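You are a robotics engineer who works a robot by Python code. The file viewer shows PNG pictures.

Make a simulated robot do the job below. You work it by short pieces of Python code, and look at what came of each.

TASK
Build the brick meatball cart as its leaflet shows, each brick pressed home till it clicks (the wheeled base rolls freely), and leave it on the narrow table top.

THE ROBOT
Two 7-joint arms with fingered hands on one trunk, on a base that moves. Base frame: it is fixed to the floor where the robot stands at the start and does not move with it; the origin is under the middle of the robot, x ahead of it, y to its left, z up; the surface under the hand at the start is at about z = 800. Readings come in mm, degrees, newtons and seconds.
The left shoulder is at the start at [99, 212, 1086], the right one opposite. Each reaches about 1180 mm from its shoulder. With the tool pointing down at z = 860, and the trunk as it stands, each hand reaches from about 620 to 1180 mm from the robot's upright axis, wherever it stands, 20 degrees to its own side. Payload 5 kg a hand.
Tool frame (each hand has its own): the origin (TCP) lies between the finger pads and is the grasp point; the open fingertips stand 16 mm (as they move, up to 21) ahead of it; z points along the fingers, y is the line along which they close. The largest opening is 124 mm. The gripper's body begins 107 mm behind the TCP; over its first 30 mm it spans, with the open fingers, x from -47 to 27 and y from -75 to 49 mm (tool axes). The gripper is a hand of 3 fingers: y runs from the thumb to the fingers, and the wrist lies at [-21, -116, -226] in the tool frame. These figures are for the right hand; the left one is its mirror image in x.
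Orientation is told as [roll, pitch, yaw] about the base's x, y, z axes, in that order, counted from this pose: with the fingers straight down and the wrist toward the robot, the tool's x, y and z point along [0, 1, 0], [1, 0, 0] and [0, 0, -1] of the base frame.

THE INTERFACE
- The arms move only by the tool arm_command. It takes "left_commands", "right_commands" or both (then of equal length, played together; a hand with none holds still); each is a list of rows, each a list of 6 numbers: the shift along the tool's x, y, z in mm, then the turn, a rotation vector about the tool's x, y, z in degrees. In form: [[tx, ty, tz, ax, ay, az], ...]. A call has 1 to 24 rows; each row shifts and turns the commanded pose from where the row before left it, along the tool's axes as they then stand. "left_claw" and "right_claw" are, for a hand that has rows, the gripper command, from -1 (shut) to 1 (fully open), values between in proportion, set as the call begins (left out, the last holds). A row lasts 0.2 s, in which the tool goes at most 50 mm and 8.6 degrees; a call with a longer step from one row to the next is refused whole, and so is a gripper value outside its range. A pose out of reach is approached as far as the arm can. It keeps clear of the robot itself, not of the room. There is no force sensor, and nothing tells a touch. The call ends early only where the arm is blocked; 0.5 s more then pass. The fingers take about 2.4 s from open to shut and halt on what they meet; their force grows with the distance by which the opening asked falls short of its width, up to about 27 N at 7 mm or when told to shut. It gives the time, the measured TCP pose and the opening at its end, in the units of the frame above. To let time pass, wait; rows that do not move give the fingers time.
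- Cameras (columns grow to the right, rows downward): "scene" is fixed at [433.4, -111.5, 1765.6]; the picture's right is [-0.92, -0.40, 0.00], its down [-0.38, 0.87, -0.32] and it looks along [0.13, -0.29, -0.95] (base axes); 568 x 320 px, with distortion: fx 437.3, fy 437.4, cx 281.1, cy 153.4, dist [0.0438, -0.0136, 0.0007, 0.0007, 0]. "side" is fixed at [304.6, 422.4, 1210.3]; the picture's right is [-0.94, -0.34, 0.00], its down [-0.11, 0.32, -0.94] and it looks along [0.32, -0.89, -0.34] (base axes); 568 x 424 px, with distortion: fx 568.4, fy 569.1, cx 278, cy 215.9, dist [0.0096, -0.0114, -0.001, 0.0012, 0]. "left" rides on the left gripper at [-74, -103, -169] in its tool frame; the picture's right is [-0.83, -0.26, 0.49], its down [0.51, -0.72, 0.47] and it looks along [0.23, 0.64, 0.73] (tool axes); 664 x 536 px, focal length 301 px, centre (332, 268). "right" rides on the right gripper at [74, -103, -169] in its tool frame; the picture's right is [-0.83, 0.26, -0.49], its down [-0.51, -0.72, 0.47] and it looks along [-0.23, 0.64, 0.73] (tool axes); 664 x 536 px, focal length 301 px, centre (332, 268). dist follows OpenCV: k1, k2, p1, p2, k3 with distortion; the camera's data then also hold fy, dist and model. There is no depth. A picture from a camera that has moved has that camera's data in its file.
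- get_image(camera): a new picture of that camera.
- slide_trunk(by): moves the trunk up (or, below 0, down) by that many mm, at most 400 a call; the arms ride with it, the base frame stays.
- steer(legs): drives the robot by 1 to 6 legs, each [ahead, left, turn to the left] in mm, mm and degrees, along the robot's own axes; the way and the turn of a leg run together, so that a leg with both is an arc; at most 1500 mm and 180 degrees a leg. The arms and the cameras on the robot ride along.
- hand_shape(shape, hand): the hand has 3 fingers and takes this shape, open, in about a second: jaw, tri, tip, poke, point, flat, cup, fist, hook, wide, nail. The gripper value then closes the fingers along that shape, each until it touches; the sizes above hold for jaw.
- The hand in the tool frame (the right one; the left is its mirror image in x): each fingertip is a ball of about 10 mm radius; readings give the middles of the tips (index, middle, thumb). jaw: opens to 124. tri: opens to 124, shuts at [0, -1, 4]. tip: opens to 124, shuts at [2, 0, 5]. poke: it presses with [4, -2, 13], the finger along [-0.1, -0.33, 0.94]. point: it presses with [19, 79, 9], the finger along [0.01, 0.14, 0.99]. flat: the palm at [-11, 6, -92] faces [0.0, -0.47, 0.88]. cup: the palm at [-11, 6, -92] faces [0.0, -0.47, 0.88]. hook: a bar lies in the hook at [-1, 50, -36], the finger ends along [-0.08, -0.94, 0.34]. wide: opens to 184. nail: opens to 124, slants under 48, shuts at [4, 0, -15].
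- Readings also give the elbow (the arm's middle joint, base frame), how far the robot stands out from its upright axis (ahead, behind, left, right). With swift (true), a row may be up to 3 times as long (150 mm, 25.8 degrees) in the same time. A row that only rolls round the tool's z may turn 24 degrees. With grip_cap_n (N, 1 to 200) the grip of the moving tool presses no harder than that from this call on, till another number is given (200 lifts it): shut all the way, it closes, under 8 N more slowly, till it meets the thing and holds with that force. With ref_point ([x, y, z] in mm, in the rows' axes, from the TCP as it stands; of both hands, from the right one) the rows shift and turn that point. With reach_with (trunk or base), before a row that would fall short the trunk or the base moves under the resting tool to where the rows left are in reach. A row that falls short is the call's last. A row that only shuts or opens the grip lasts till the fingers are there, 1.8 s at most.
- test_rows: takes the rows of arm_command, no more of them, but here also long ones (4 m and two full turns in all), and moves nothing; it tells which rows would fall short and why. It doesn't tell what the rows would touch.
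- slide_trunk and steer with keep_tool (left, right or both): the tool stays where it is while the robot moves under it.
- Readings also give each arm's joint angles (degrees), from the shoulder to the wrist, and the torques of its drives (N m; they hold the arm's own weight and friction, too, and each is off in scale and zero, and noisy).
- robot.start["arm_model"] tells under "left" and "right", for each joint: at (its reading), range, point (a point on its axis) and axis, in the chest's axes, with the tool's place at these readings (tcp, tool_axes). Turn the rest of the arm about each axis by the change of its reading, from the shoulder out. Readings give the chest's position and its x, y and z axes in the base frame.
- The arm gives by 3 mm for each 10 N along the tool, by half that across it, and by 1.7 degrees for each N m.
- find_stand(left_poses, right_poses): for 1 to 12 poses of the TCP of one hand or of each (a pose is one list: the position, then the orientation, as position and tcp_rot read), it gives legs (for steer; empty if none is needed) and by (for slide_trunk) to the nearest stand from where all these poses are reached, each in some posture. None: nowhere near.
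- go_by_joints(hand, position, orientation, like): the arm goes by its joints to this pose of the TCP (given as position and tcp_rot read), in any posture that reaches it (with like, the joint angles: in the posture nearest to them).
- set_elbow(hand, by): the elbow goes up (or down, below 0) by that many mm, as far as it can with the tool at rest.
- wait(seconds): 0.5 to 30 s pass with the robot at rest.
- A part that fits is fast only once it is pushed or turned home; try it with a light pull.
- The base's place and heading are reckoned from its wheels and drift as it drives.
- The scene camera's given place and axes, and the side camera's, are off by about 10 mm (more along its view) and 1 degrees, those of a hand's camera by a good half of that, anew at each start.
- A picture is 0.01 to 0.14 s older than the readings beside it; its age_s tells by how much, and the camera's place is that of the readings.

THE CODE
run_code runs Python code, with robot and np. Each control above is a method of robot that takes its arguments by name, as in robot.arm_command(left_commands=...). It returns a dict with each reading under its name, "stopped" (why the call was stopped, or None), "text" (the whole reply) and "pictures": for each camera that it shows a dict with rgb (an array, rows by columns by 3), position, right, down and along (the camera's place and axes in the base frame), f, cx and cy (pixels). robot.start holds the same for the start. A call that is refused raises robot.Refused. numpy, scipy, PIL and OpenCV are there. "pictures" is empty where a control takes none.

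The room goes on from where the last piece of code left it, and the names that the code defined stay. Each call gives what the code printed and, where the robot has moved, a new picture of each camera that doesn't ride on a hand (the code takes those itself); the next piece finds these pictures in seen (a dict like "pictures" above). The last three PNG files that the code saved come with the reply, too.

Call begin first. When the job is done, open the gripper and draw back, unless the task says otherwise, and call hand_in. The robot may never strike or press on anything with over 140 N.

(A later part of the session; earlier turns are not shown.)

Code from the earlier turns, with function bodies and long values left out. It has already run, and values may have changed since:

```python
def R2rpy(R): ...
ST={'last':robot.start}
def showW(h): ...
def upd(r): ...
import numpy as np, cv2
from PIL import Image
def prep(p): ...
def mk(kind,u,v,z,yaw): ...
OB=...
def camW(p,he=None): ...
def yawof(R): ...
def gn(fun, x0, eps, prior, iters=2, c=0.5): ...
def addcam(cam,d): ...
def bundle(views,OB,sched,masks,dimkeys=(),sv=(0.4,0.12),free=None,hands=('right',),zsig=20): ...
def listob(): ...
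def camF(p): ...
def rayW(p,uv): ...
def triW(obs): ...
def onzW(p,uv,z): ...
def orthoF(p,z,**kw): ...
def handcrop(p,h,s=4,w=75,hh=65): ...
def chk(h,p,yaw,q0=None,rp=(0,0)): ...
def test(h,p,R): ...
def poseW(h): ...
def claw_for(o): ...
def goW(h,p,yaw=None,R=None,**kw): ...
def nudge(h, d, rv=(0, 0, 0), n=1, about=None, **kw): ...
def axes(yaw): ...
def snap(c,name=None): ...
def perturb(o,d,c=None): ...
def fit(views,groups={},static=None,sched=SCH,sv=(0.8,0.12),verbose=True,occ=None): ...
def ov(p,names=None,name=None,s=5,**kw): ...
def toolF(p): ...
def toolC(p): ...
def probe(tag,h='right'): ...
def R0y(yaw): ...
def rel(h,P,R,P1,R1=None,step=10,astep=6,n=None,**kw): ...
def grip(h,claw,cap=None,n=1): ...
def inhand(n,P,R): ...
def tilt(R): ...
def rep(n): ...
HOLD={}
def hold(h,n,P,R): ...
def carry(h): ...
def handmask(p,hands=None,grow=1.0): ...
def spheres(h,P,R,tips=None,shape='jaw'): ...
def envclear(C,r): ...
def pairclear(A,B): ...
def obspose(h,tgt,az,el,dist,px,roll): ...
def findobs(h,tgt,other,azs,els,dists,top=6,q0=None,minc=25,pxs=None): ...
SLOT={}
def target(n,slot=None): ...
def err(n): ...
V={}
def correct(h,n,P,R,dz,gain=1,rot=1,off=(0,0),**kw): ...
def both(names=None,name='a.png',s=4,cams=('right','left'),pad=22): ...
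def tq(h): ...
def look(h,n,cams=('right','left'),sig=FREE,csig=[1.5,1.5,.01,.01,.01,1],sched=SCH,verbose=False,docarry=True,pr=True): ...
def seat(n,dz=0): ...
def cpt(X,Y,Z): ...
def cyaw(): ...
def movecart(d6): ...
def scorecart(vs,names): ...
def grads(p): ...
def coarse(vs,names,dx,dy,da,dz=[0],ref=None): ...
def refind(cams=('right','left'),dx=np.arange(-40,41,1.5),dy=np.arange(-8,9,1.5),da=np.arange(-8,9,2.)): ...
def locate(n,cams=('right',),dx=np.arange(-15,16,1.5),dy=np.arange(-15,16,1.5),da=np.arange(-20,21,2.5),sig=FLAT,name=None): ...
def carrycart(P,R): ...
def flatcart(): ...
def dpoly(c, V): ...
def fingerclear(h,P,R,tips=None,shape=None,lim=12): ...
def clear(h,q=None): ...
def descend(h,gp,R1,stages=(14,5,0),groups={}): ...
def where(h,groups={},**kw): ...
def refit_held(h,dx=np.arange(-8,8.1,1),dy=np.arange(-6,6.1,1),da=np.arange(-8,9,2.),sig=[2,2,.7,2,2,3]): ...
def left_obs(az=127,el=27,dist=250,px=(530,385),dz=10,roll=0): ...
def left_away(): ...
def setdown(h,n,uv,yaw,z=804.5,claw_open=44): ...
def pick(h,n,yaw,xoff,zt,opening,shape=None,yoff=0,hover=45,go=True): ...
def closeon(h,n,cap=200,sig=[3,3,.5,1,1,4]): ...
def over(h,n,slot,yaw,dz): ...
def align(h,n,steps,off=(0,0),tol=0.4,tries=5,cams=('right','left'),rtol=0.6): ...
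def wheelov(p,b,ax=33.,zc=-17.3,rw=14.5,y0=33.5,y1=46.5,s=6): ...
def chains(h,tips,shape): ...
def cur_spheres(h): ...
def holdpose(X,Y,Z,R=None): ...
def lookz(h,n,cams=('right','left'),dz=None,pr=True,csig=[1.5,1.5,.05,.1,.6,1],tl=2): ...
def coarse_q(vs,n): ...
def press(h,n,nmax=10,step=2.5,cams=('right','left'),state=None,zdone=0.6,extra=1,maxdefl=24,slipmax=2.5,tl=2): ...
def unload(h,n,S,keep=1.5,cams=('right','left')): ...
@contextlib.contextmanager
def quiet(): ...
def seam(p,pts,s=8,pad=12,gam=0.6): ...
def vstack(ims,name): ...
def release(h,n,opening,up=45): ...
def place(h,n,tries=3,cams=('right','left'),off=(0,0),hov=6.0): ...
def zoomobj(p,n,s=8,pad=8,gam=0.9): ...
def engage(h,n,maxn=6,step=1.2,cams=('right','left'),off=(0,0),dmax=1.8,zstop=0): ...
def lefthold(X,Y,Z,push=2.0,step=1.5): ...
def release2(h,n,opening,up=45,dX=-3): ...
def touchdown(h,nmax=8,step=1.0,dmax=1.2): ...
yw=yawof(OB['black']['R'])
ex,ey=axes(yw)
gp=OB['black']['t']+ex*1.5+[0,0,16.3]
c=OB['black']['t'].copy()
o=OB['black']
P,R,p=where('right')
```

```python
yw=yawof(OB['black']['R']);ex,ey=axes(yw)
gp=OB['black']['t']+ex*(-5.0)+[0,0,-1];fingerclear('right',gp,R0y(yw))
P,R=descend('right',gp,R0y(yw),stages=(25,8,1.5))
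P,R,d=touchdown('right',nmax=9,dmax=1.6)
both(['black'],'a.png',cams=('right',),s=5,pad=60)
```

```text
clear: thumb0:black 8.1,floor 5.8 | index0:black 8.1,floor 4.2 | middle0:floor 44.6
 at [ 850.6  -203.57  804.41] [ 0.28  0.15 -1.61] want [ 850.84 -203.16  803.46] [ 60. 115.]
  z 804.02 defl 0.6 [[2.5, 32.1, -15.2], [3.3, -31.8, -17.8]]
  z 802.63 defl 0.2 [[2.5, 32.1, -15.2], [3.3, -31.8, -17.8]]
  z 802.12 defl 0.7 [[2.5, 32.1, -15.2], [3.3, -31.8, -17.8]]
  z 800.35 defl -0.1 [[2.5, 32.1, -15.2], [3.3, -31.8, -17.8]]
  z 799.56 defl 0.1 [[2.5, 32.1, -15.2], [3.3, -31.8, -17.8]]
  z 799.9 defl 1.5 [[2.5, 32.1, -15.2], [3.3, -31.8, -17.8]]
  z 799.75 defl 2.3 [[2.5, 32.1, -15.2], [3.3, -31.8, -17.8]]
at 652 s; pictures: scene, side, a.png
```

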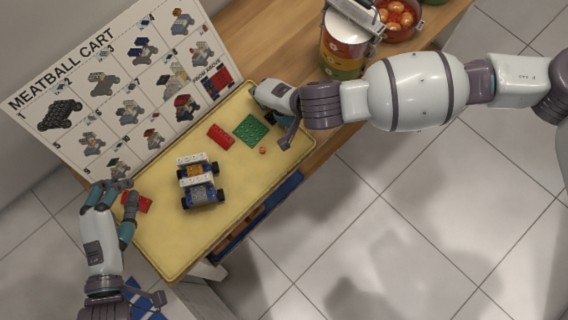

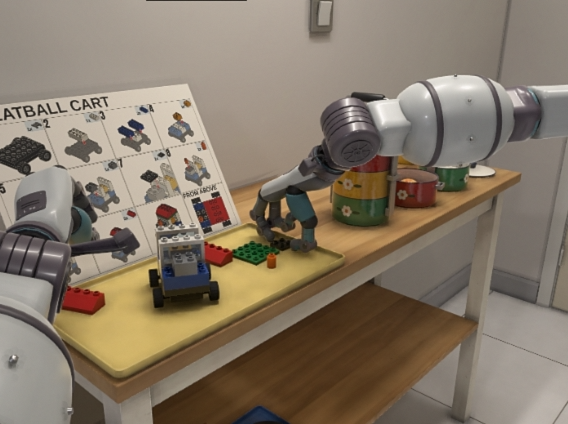

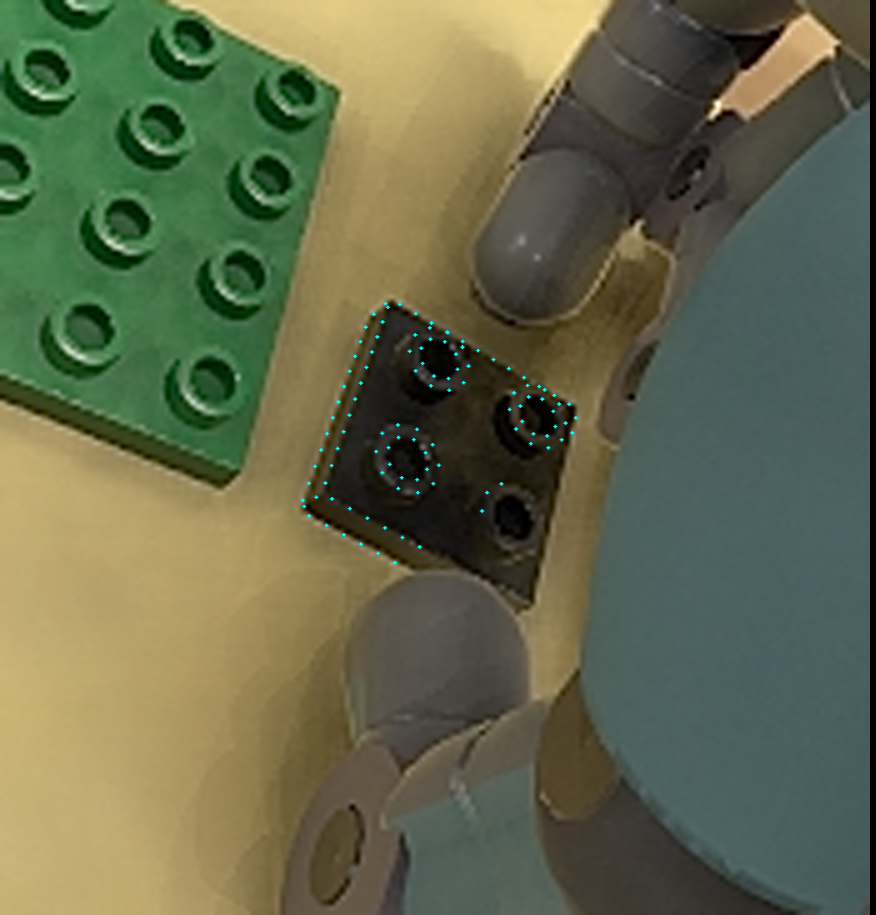

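```python
grip('right',-1,5,3)
P,R,p=where('right');hold('right','black',P,R);refit_held('right',dx=np.arange(-3,3.1,1),dy=np.arange(-3,3.1,1),sig=[2,2,1,3,3,3])
im1=ov(V['right'],['black'],s=5,pad=50)
nudge('right',[0,0,16],n=2)
P,R=refit_held('right',dx=[-1,0,1],dy=[-1,0,1],da=[0],sig=[2,2,1.5,4,4,3]);print(ST['last']['right_opening'],ST['last']['right_fingertips'])
im2=ov(V['right'],['black'],s=5,pad=50)
Image.fromarray(im1).save('a.png');Image.fromarray(im2).save('b.png')
```

```text
grip 25.3 [[4.8, 22.8, -14.6], [-13.3, -3.9, -68.1], [3.3, -24.8, -16.4]]
 coarse black [-1.  0.  0.  2.] 523.0 252.0
 fit {'black': ['94:0.12']}
   p d [-0.09  0.03 -0.16 -0.58  0.24 -1.44] sd [0.64 0.36 0.85 1.1  0.94 0.57]
   dv [[-1.37, -0.75, -0.29, -0.16, 0.1, -0.1]]
  black [ 849.93 -198.08  804.22] yaw -1.28 tilt [-0.55  0.24]
  inhand [ 4.39 -0.66 -5.07]
 coarse black [-1.  1.  0.  0.] 356.0 227.0
 fit {'black': ['102:0.28']}
   p d [-0.07 -1.   -0.79 -9.61  0.97  0.6 ] sd [0.79 0.47 1.09 1.35 1.11 0.61]
   dv [[-1.01, -0.96, 0.31, -0.19, -0.02, -0.12]]
  black [ 849.34 -198.74  818.08] yaw -0.83 tilt [-10.18   1.33]
  inhand [ 4.38 -1.7  -4.27]
24.9 [[4.8, 22.2, -13.7], [-13.6, -4.0, -69.7], [2.8, -24.0, -16.6]]
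at 655 s; pictures: scene, side, a.png, b.png
```

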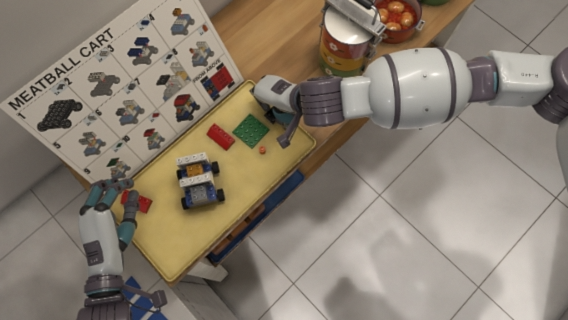

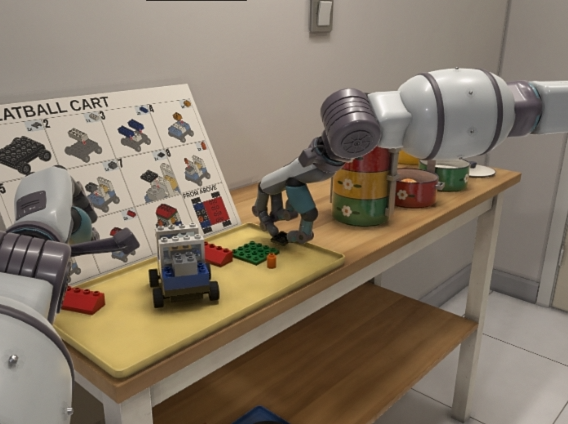

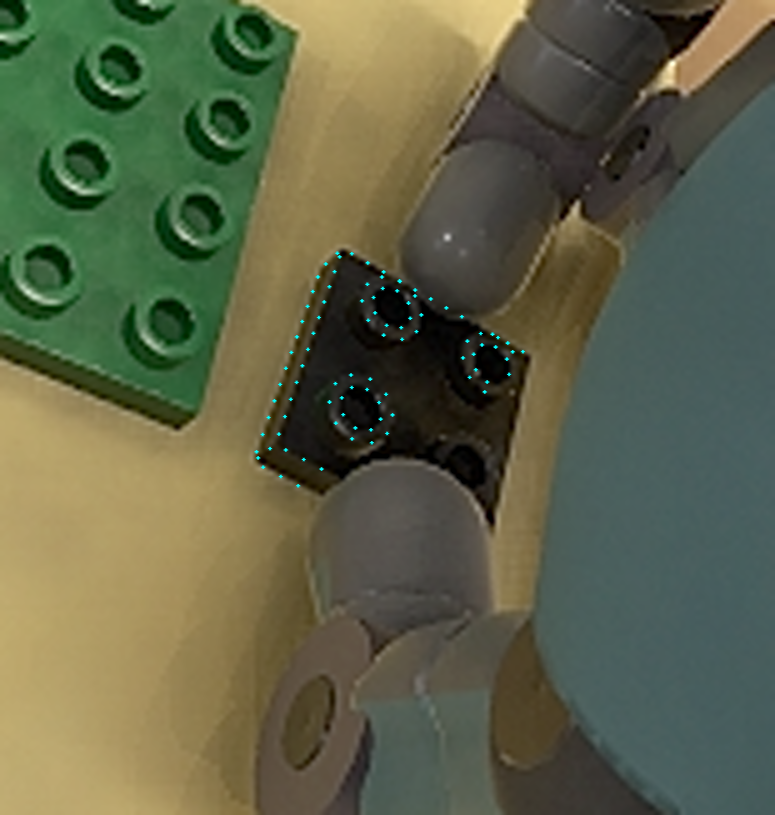

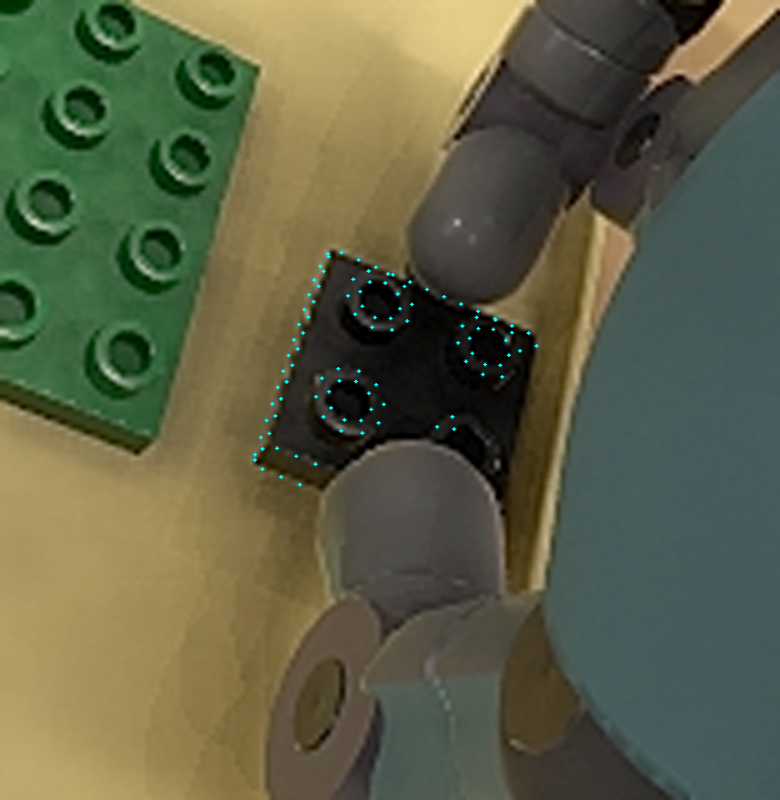

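```python
upd(robot.wait(seconds=1.5))
P,R=refit_held('right',dx=[0],dy=[0],da=[0],sig=[2,2,1.5,6,6,3]);P,R=refit_held('right',dx=[0],dy=[0],da=[0],sig=[2,2,1.5,6,6,3]);print(ST['last']['right_opening'],ST['last']['right_fingertips'])
im2=ov(V['right'],['black'],s=7,pad=25)
Image.fromarray(im2).save('b.png')
pl=snap('left')
Image.fromarray(ov(pl,['black'],s=6,pad=40)).save('a.png')
```

```text
coarse black [0. 0. 0. 0.] 509.0 509.0
 fit {'black': ['98:0.24']}
   p d [ 0.06 -0.5  -0.43 -2.89 -0.64 -0.07] sd [0.8  0.44 1.1  1.37 1.17 0.62]
   dv [[-0.85, -0.97, 0.12, -0.19, -0.03, -0.12]]
  black [ 849.5  -199.21  817.37] yaw -0.92 tilt [-13.03   0.73]
  inhand [ 3.88 -1.62 -3.83]
 coarse black [0. 0. 0. 0.] 505.0 505.0
 fit {'black': ['97:0.23']}
   p d [ 0.28 -0.18 -0.36 -0.28 -0.25  0.  ] sd [0.8  0.44 1.1  1.36 1.18 0.63]
   dv [[-0.86, -0.97, 0.12, -0.19, -0.03, -0.12]]
  black [ 849.78 -199.38  817.01] yaw -0.92 tilt [-13.3    0.48]
  inhand [ 3.71 -1.33 -3.47]
24.2 [[4.8, 20.8, -14.6], [-13.6, -4.0, -69.7], [3.0, -23.5, -15.8]]
at 656 s; pictures: scene, side, b.png, a.png
```

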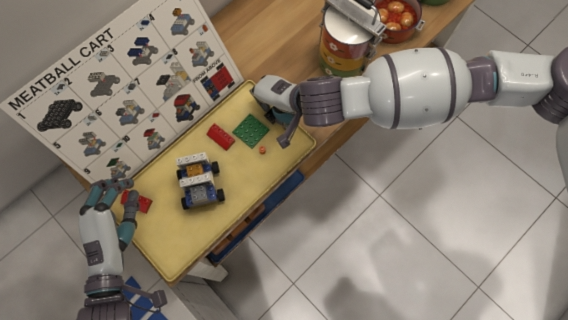

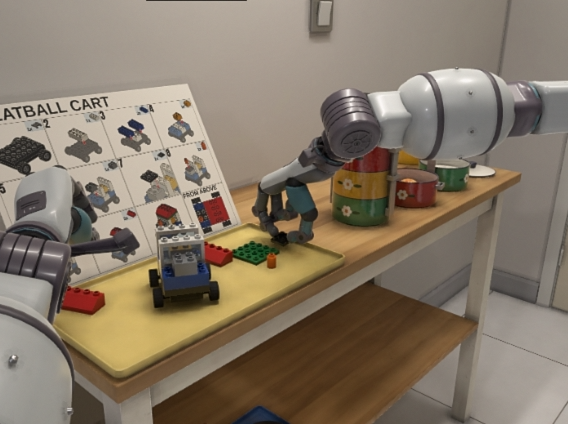

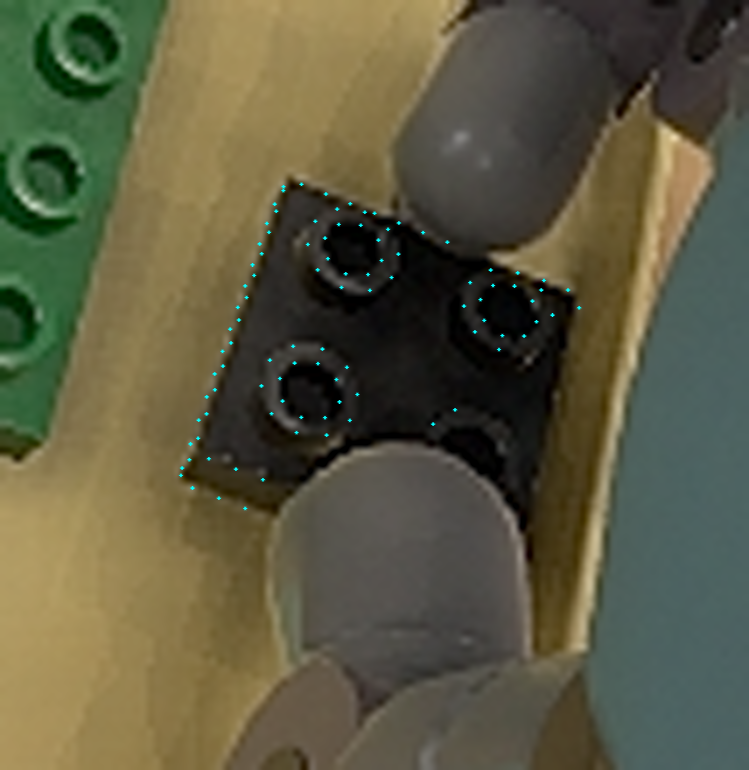

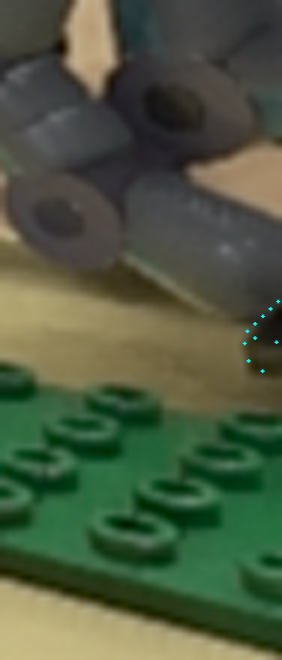

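```python
nudge('right',[0,0,50],n=6)
P,R=refit_held('right',dx=[0],dy=[0],da=[0],sig=[2,2,1.5,6,6,3])
goW('right',[820,-120,905],10);goW('right',[795,-10,912],40);showW('right')
P,R=refit_held('right',dx=[0],dy=[0],da=[0],sig=[2,2,1.5,6,6,3])
SLOT['black']='black';_,t,Rr_=HOLD['right'];Rt=R0y(cyaw())
goW('right',cpt(-38,0,2*H+36)-Rt@t,R=Rt);carry('right');showW('right')
look('right','black',sig=[3,3,3,6,6,5])
both(['black','grey','win2'],'a.png',s=5,pad=40)
```

```text
coarse black [0. 0. 0. 0.] 493.0 493.0
 fit {'black': ['94:0.25']}
   p d [ 0.27 -0.04 -0.4  -0.07  0.49 -0.31] sd [0.78 0.43 1.08 1.31 1.16 0.62]
   dv [[-0.09, -0.98, -0.25, -0.24, -0.07, -0.02]]
  black [ 849.05 -199.44  866.88] yaw -1.26 tilt [-13.38   0.91]
  inhand [ 3.68 -1.06 -3.06]
right t 660.6 W [795.79 -10.87 913.  ] [-0.4  0.  39.8] open 24.2 q [129, 39, -87, 102, 76, -61, 28] elb [ 494. -481. 1105.]
 coarse black [0. 0. 0. 0.] 427.0 427.0
 fit {'black': ['95:0.15']}
   p d [-0.15  0.05  0.02  0.28 -0.36  0.17] sd [0.88 0.29 1.11 1.27 1.12 0.64]
   dv [[-0.67, -0.27, -0.37, -0.14, -0.01, -0.07]]
  black [791.63  -9.84 915.83] yaw 40.26 tilt [-10.94  -8.99]
  inhand [ 3.81 -1.15 -3.09]
Traceback (most recent call last):
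  File "code120", line 6, in <module>
    goW('right',cpt(-38,0,2*H+36)-Rt@t,R=Rt);carry('right');showW('right')
                            ^
NameError: name 'H' is not defined
at 661 s; pictures: scene, side
```

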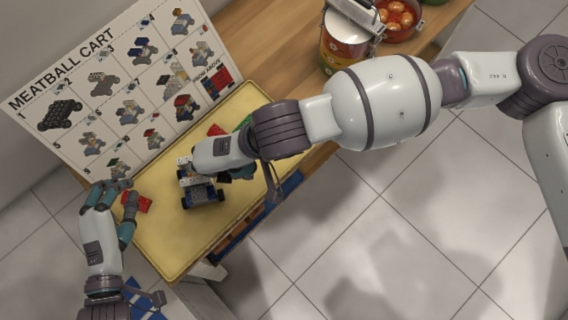

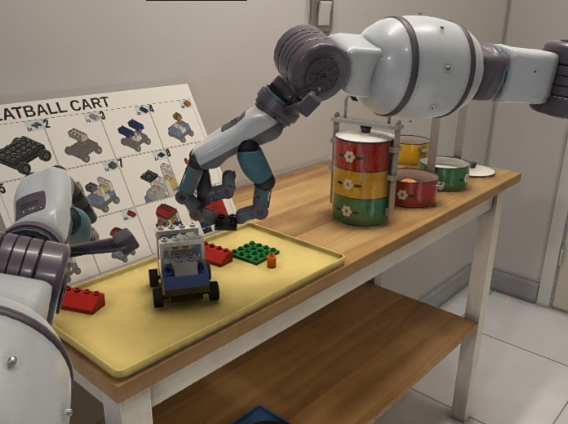

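```python
goW('right',cpt(-38,0,38.4+34)-Rt@t,R=Rt);carry('right');showW('right')
look('right','black',sig=[3,3,3,6,6,5])
both(['black','grey','win2'],'a.png',s=5,pad=40)
```

```text
right t 661.7 W [814.78  55.69 903.7 ] [ 0.2 -0.1 59. ] open 24.2 q [125, 30, -84, 91, 89, -58, 2] elb [ 528. -419. 1086.]
black err [-4.41  0.82 31.3 ] rot [  1.08 -12.21   1.26] sd 0.23,0.49 | cart [842.21  36.11 836.3 ] -30.98 tool [814.93  54.25 903.4 ] inhand [ 3.7  -0.69 -2.58]
at 662 s; pictures: scene, side, a.png
```

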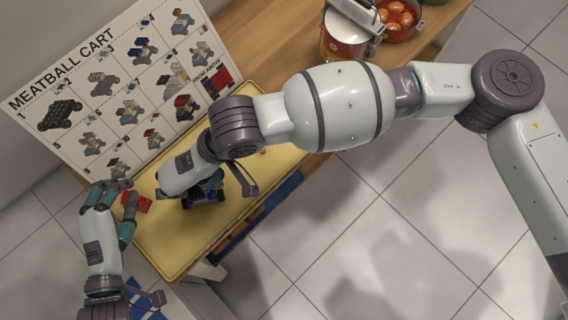

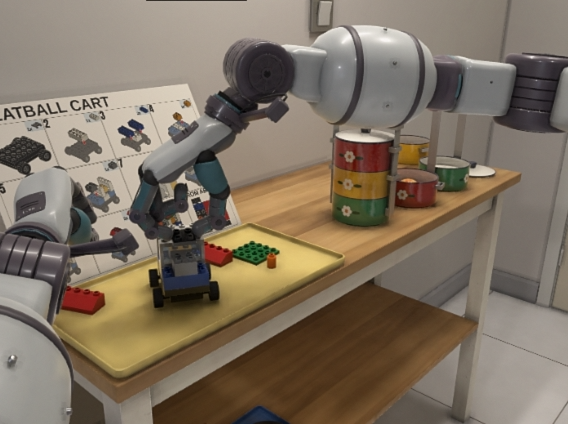

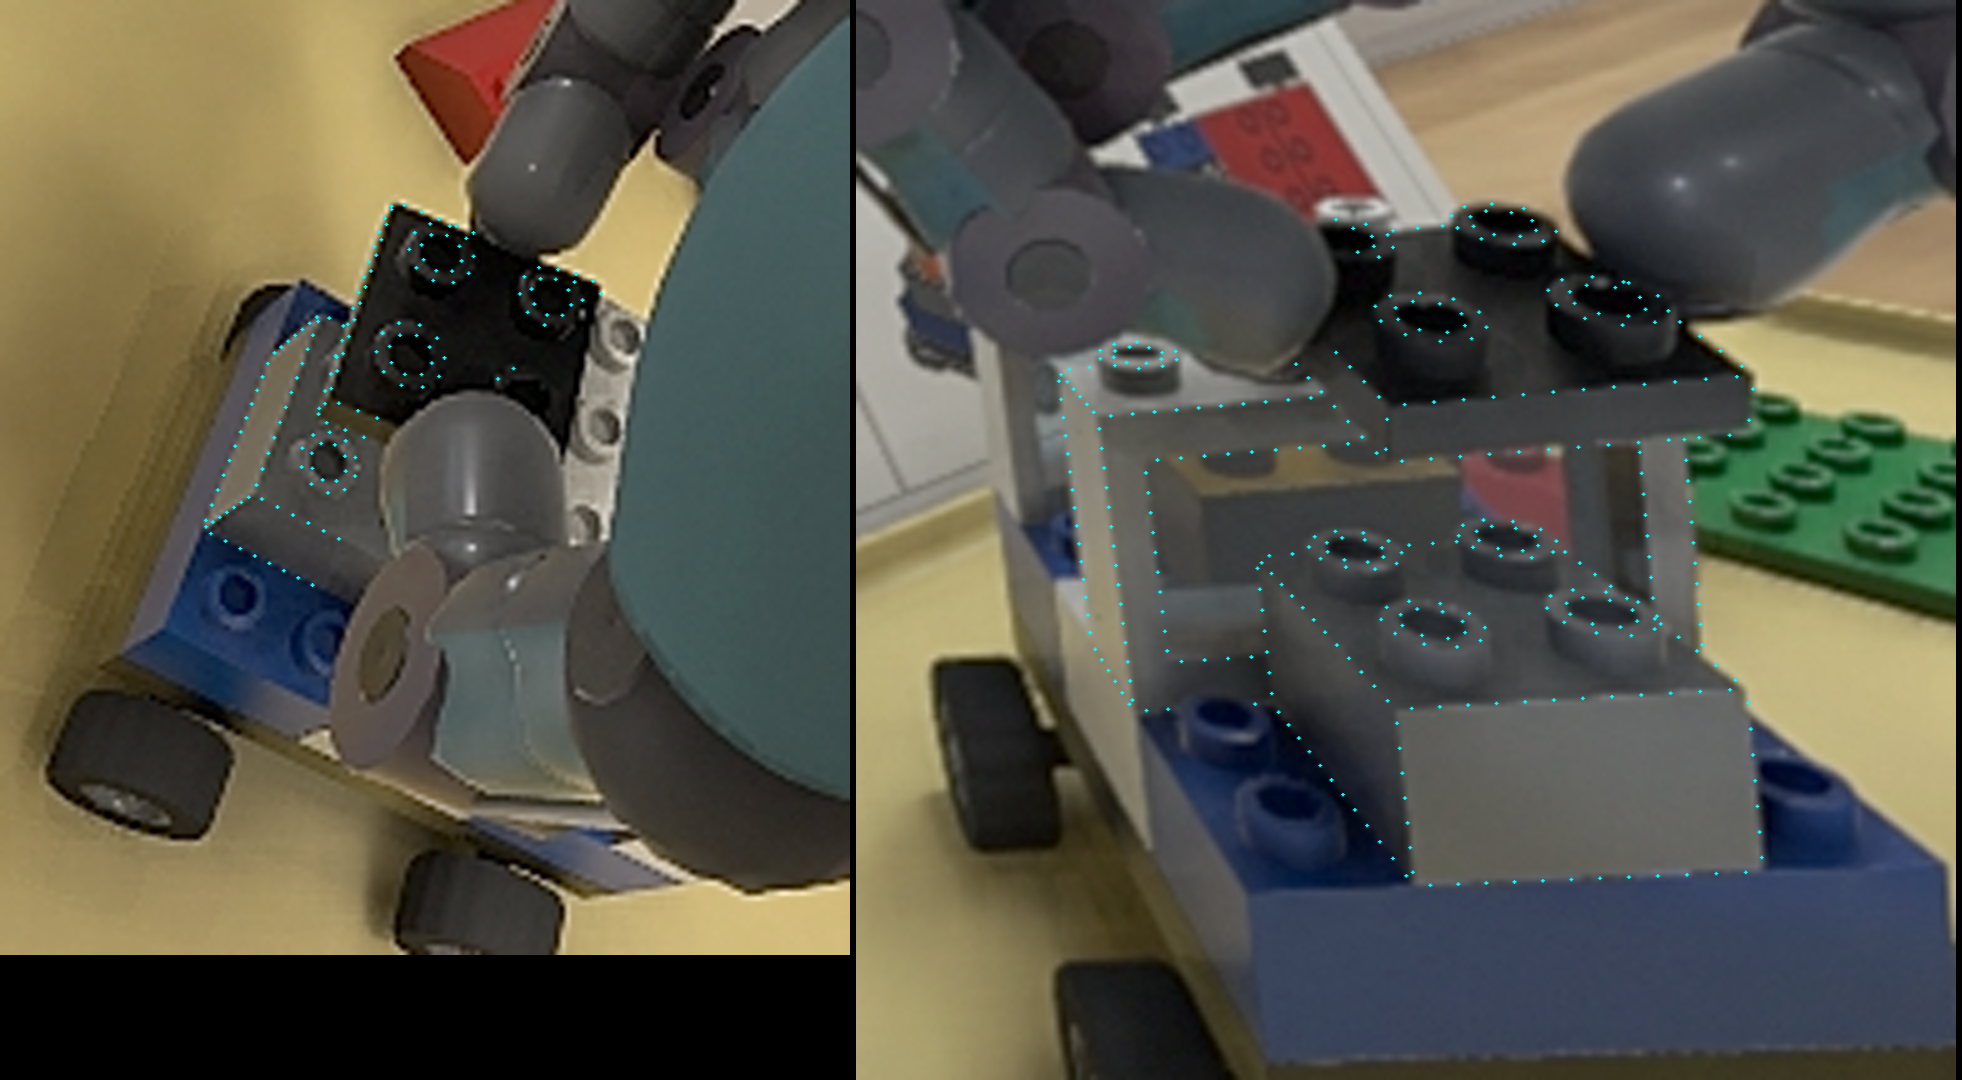

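```python
P,R=toolF(V['right'])
correct('right','black',P,R,24,rot=0.85,off=(-3,0))
P,R=look('right','black',sig=[3,3,3,6,6,5]);fingerclear('right',P,R)
correct('right','black',P,R,9,rot=0.5,off=(-1.5,0))
P,R=look('right','black',sig=[3,3,3,6,6,5]);fingerclear('right',P,R)
both(['black','grey','win2'],'a.png',s=5,pad=40)
```

```text
black err [-3.7  -0.78 25.46] rot [-0.55 -1.6   0.05] sd 0.24,0.49 | cart [842.05  36.14 836.3 ] -30.95 tool [814.28  52.96 896.65] inhand [ 3.82 -1.02 -2.84]
  clear: thumb0:black -1.9,floor 97.6 | thumb1:black 9.4 | index0:black -2.0,floor 97.1 | index1:black 7.8 | middle0:floor 148.2
black err [-1.46 -1.03  8.44] rot [-0.29 -1.02  0.39] sd 0.22,0.50 | cart [842.11  36.13 836.3 ] -31.04 tool [815.95  51.57 879.75] inhand [ 3.69 -0.86 -2.7 ]
  clear: thumb0:win2 3.8,grey 10.4,black -1.6,floor 80.7 | thumb1:win2 3.5,black 9.6 | thumb2:win2 10.2 | index0:win2 6.1,grey 9.1,black -2.1,floor 80.2 | index1:win2 5.7,black 7.7 | index2:win2 8.3 | middle0:floor 130.9
at 663 s; pictures: scene, side, a.png
```

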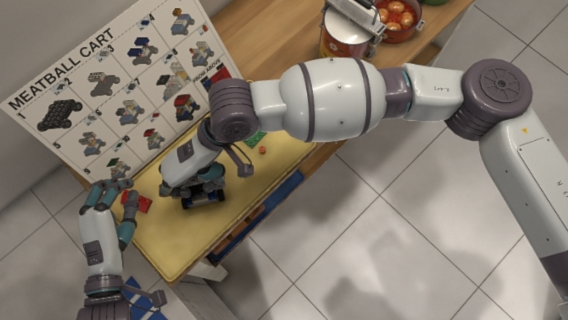

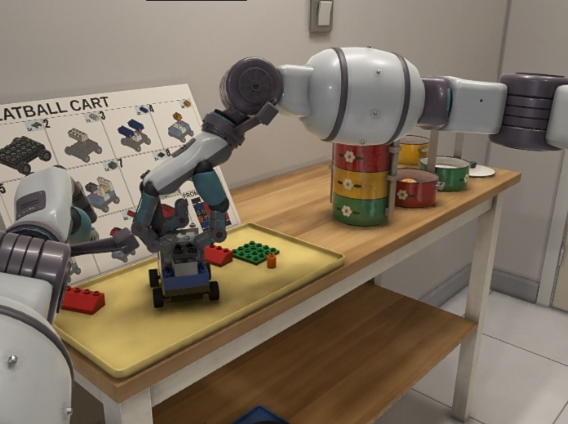

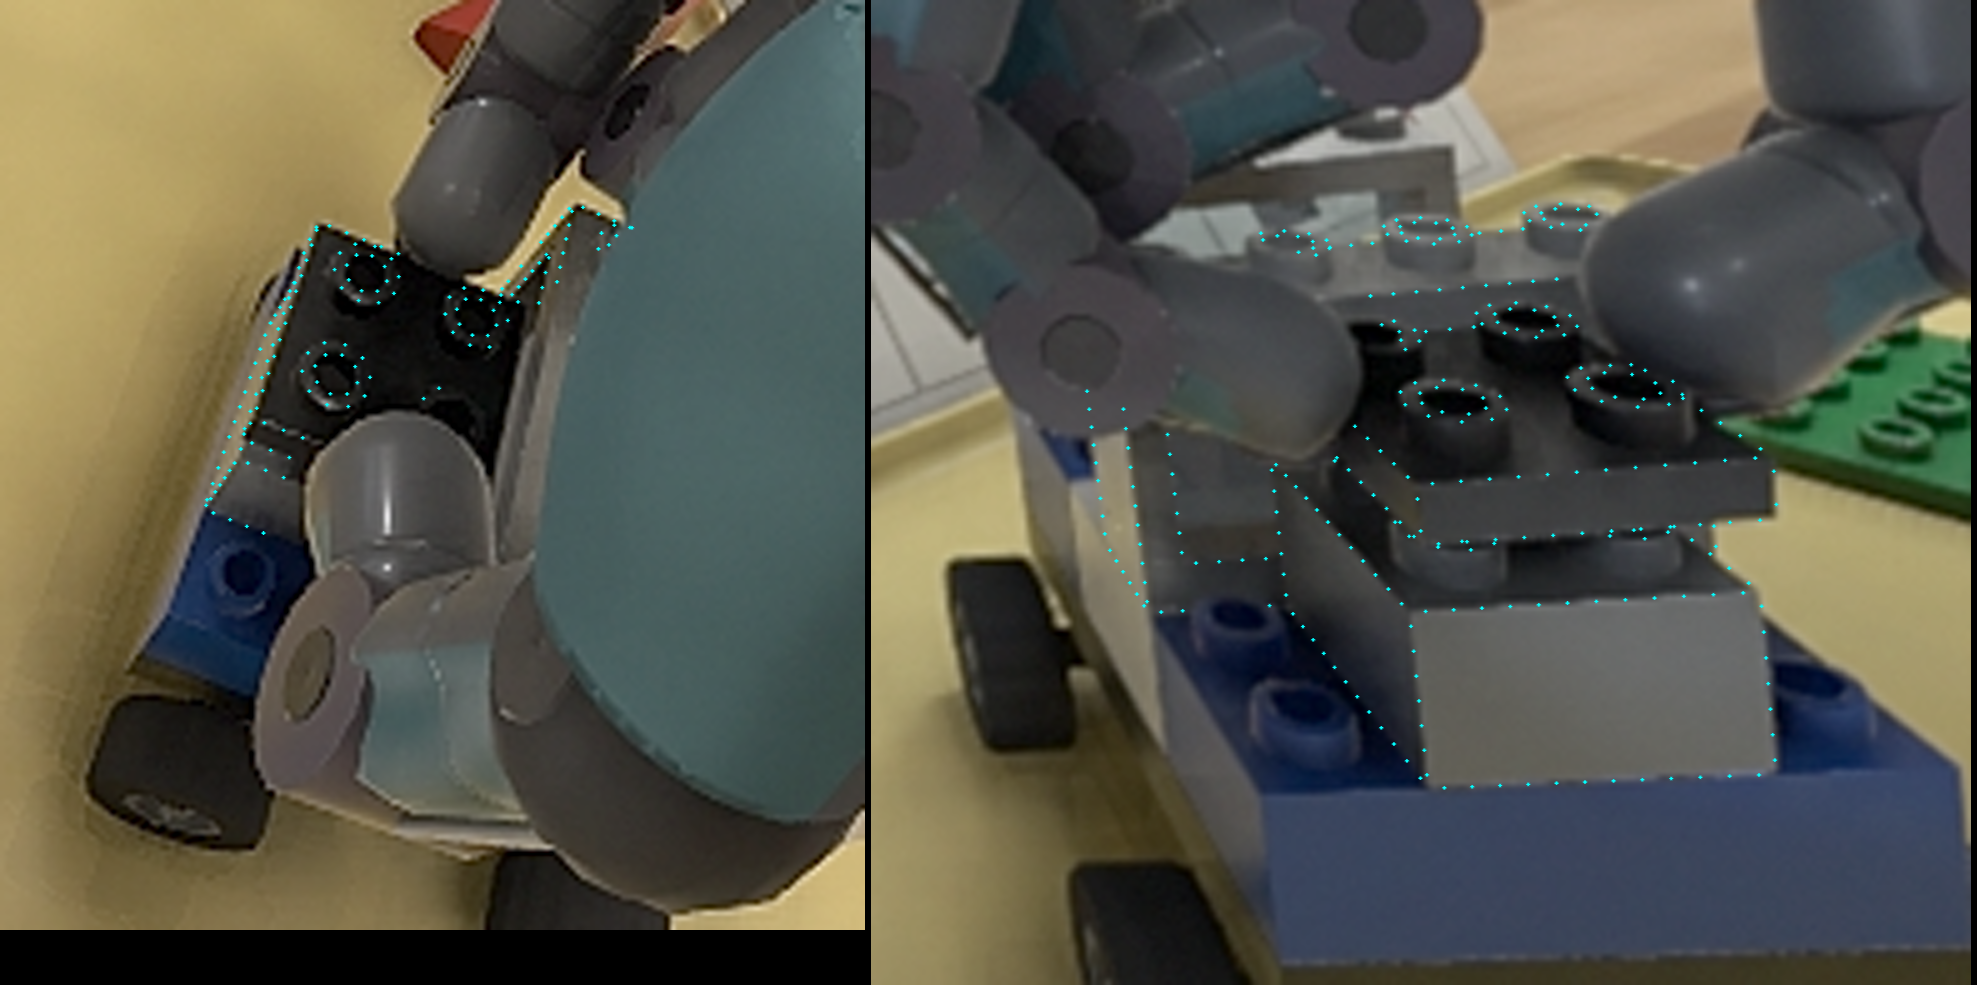

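```python
P,R=align('right','black',[6.0],off=(-0.2,0),tol=0.35,tries=6,rtol=0.9)
P,R=engage('right','black',maxn=5,step=1.0,dmax=1.3,zstop=3.6)
both(['black','grey','win2'],'a.png',s=5,pad=40)
```

```text
black err [-1.46 -1.02  8.45] rot [-0.29 -1.04  0.38] sd 0.22,0.49 | cart [842.09  36.13 836.3 ] -31.04 tool [815.93  51.57 879.76] inhand [ 3.69 -0.85 -2.69]
black err [-0.35  0.25  6.43] rot [-0.22  0.08 -0.12] sd 0.22,0.51 | cart [842.12  36.11 836.3 ] -31.03 tool [817.53  52.04 877.66] inhand [ 3.72 -0.83 -2.72]
black err [-0.7   0.21  5.57] rot [-0.26 -0.11 -0.16] sd 0.22,0.52 | cart [842.11  36.07 836.3 ] -31.02 tool [817.33  52.26 876.59] inhand [ 3.81 -0.99 -2.93]
black err [0.07 0.07 4.58] rot [ 0.25 -0.24 -0.15] sd 0.21,0.50 | cart [842.29  35.93 836.3 ] -31.00 tool [817.94  51.55 875.77] inhand [ 3.67 -0.86 -2.78]
black err [0.11 0.19 3.89] rot [ 0.34 -0.11  0.14] sd 0.21,0.53 | cart [841.57  36.47 836.3 ] -31.03 tool [817.35  52.21 875.18] inhand [ 3.66 -0.9  -2.69]
black err [-0.    0.22  3.56] rot [0.68 0.96 0.18] sd 0.22,0.53 | cart [841.95  36.25 836.3 ] -31.01 tool [817.72  51.95 874.78] inhand [ 3.79 -0.85 -2.74]
  engaged: defl 1.1
at 666 s; pictures: scene, side, a.png
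```

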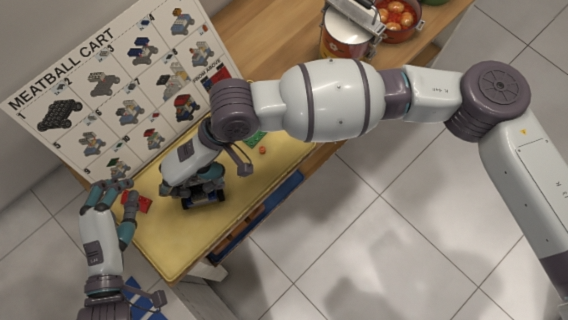

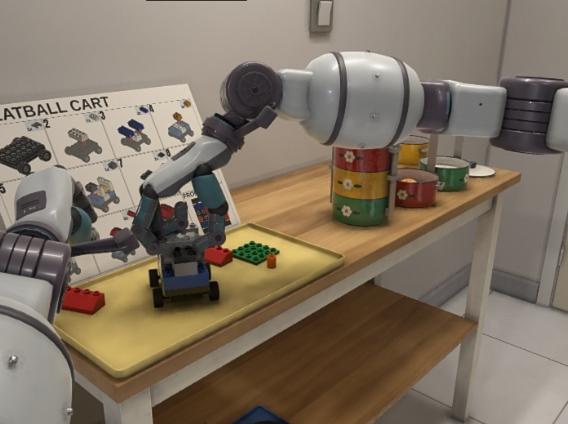

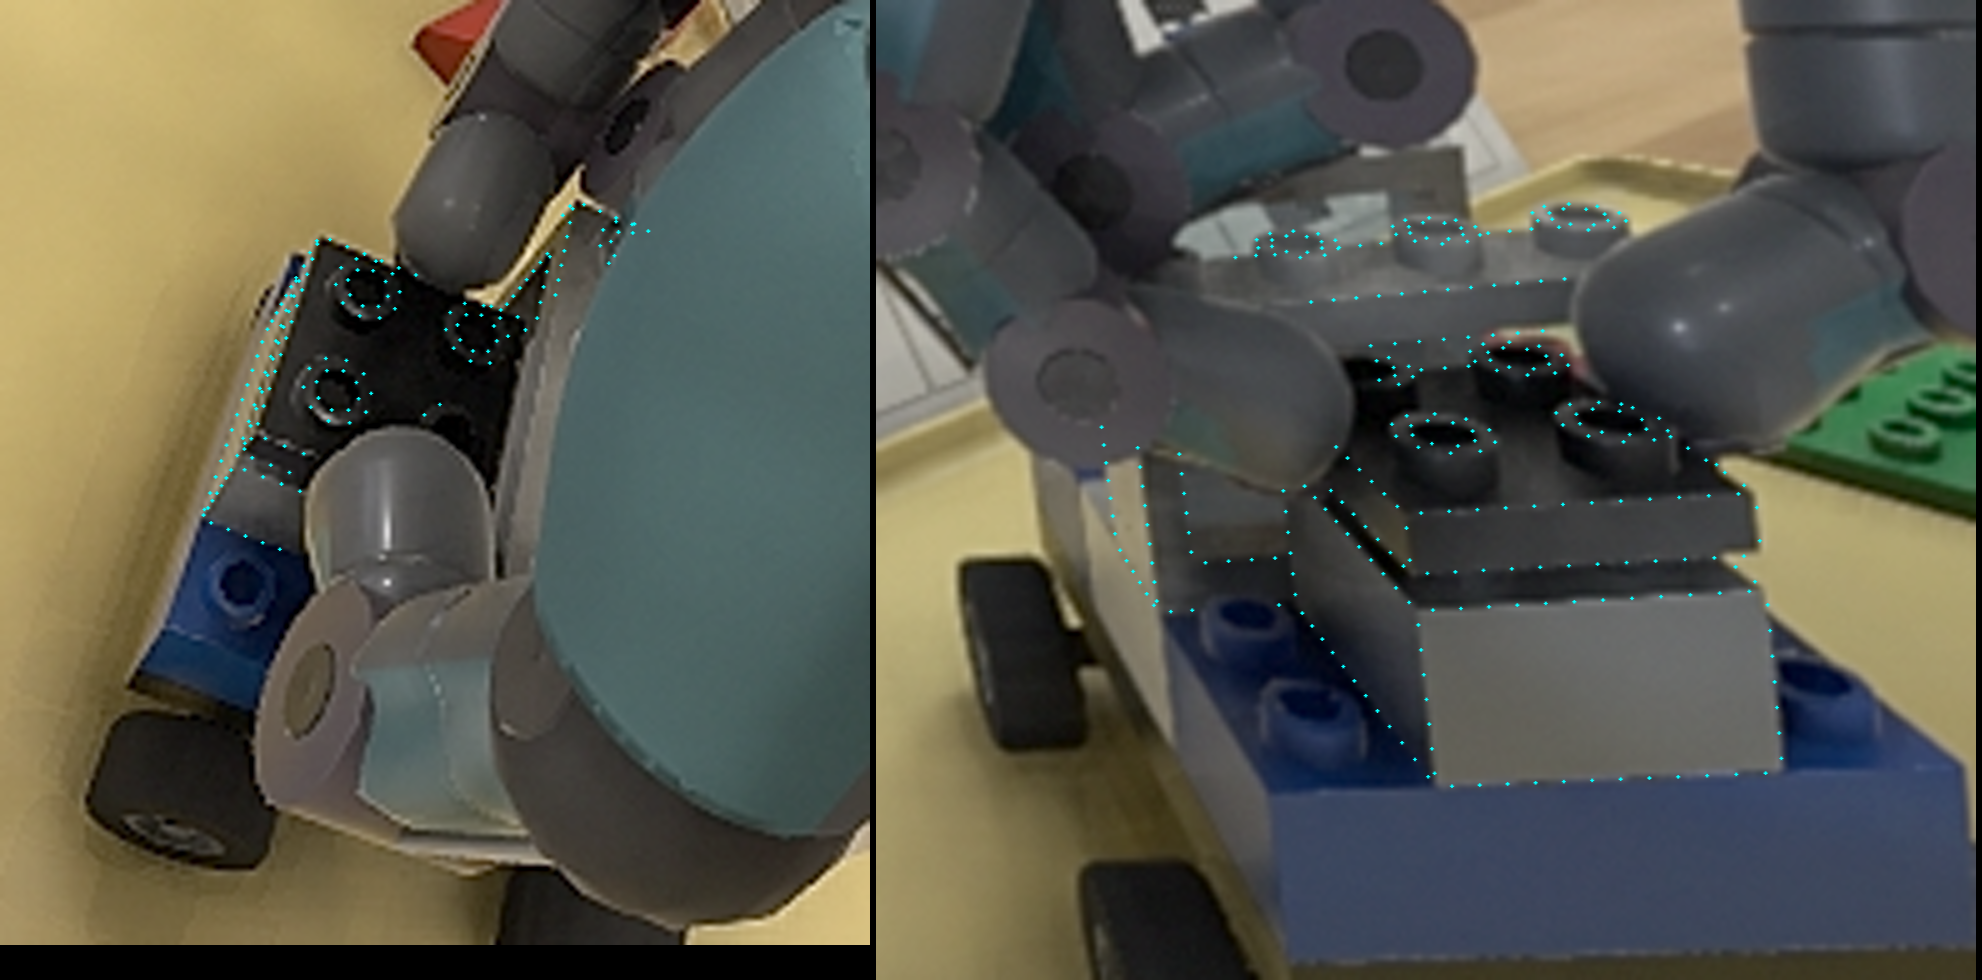

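```python
grip('right',claw_for(42),200,2);HOLD.pop('right')
nudge('right',OB['base']['R']@[-3,0,2],n=1);nudge('right',[0,0,50],n=5)
goW('right',cpt(-34,0,38.4+62),cyaw())
upd(robot.hand_shape(shape='tip',hand='right'));grip('right',claw_for(44),200,2);grip('right',claw_for(44),200,1)
P,R=look('right','black',docarry=False)
both(['black','grey','win2'],'a.png',s=5,pad=40)
```

```text
grip 41.4 [[4.0, 31.5, -13.5], [-12.7, -4.2, -53.6], [3.2, -31.6, -15.9]]
 grip 41.3 [[0.4, 31.7, 4.6], [-13.5, -5.1, -55.6], [0.0, -32.7, 3.9]]
 grip 41.4 [[0.4, 31.7, 4.6], [-13.5, -5.1, -55.6], [0.2, -33.5, 4.2]]
black err [ 4.39 -0.7   2.22] rot [ 0.78 -3.47  3.25] sd 0.31,0.76 | cart [837.85  38.79 836.3 ] -31.03 tool [811.79  52.43 936.11]
at 675 s; pictures: scene, side, a.png
```

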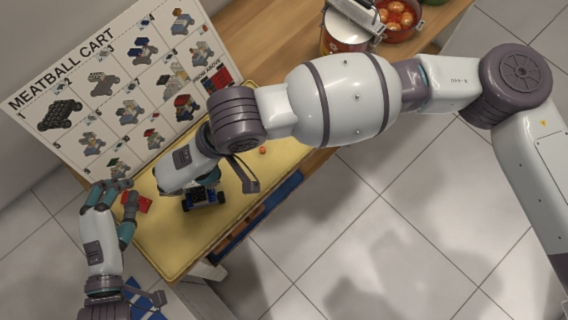

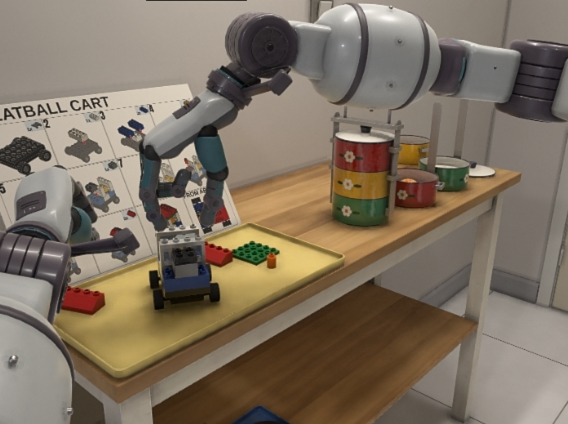

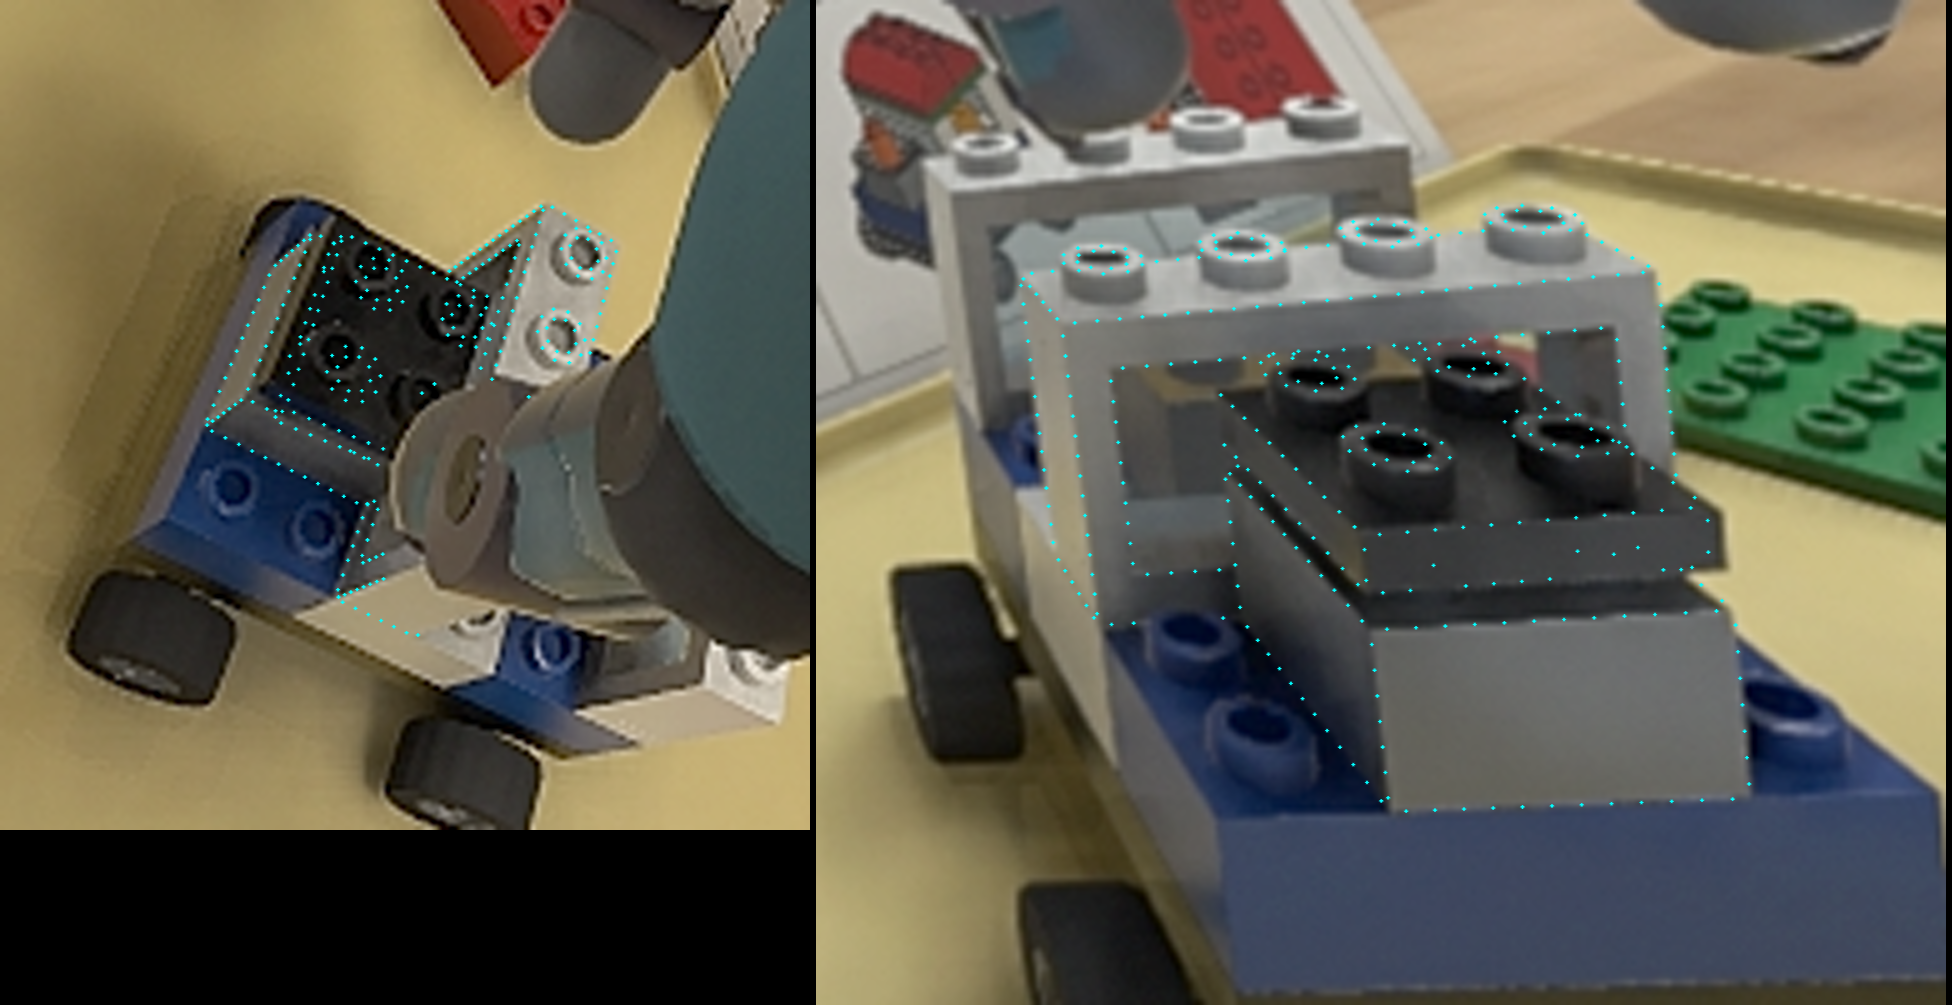

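```python
flatcart();seat('black',3.6)
P,R=look('right','black',docarry=False)
yw=cyaw();ex,ey=axes(yw)
gp=cpt(-29.3,0,38.4+3.6+11.8);fingerclear('right',gp,R0y(yw))
P,R=descend('right',gp+ex*1.5,R0y(yw),stages=(25,10))
P,R=look('right','black',docarry=False);gp=cpt(-29.3,0,38.4+3.6+11.8)
rel('right',P,R,gp,step=5)
P,R=look('right','black',docarry=False);print(OB['base']['R'].T@(P-OB['base']['t']))
both(['black','grey','win2'],'a.png',s=5,pad=40)
```

```text
black err [-0.19  0.24  3.41] rot [ 0.96  1.56 -0.12] sd 0.19,0.40 | cart [837.84  38.79 836.3 ] -31.03 tool [811.76  52.43 936.15]
  clear: thumb0:win2 2.8,grey 9.9,black 6.9,floor 70.4 | thumb1:win2 3.7 | thumb2:win2 9.9 | index0:win2 3.9,grey 9.2,black 5.8,floor 71.0 | index1:win2 4.2 | index2:win2 9.2 | middle0:floor 131.2
 at [811.39  55.01 899.89] [-0.34 -0.08 58.87] want [811.45  54.67 890.1 ] [124. 177.]
black err [-0.06  0.2   3.39] rot [ 0.67  1.44 -0.02] sd 0.19,0.39 | cart [837.96  38.84 836.3 ] -31.07 tool [811.51  55.05 899.94]
black err [-0.09  0.18  3.37] rot [0.63 1.4  0.09] sd 0.20,0.37 | cart [837.84  38.94 836.3 ] -31.10 tool [813.09  53.7  890.1 ]
[-28.83  -0.15  53.8 ]
at 678 s; pictures: scene, side
```

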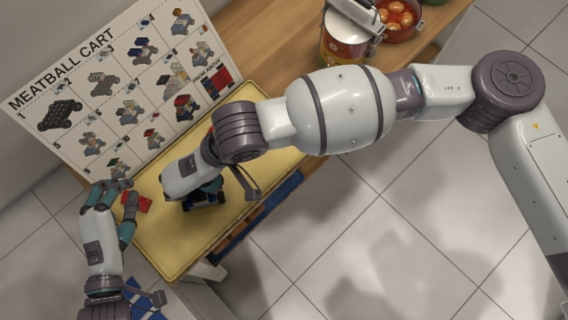

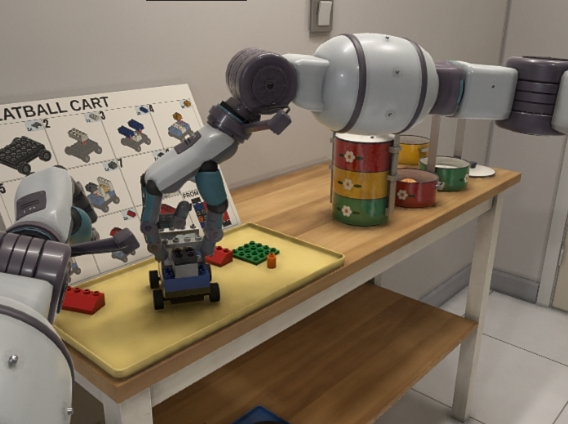

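```python
grip('right',-1,5,3)
P,R=look('right','black',docarry=False)
grip('right',-1,200,2)
P,R=look('right','black',docarry=False);hold('right','black',P,R);print(HOLD['right'][1])
both(['black','grey','win2'],'a.png',s=5,pad=40)
```

```text
grip 27.9 [[2.1, 22.6, 5.7], [-11.9, -4.9, -67.2], [-0.3, -25.4, 3.2]]
black err [-0.11  0.22  3.37] rot [0.81 1.44 0.14] sd 0.21,0.47 | cart [837.42  38.59 836.3 ] -30.33 tool [813.09  53.78 890.39]
 grip 17.8 [[2.9, 13.9, 4.4], [-12.1, -3.0, -70.3], [-0.2, -14.8, 1.9]]
black err [-0.33  0.36  1.03] rot [0.84 3.11 0.62] sd 0.25,0.73 | cart [839.4   39.05 836.3 ] -27.79 tool [812.91  54.08 893.53]
[ 2.   -0.78 17.78]
at 680 s; pictures: scene, side, a.png
```

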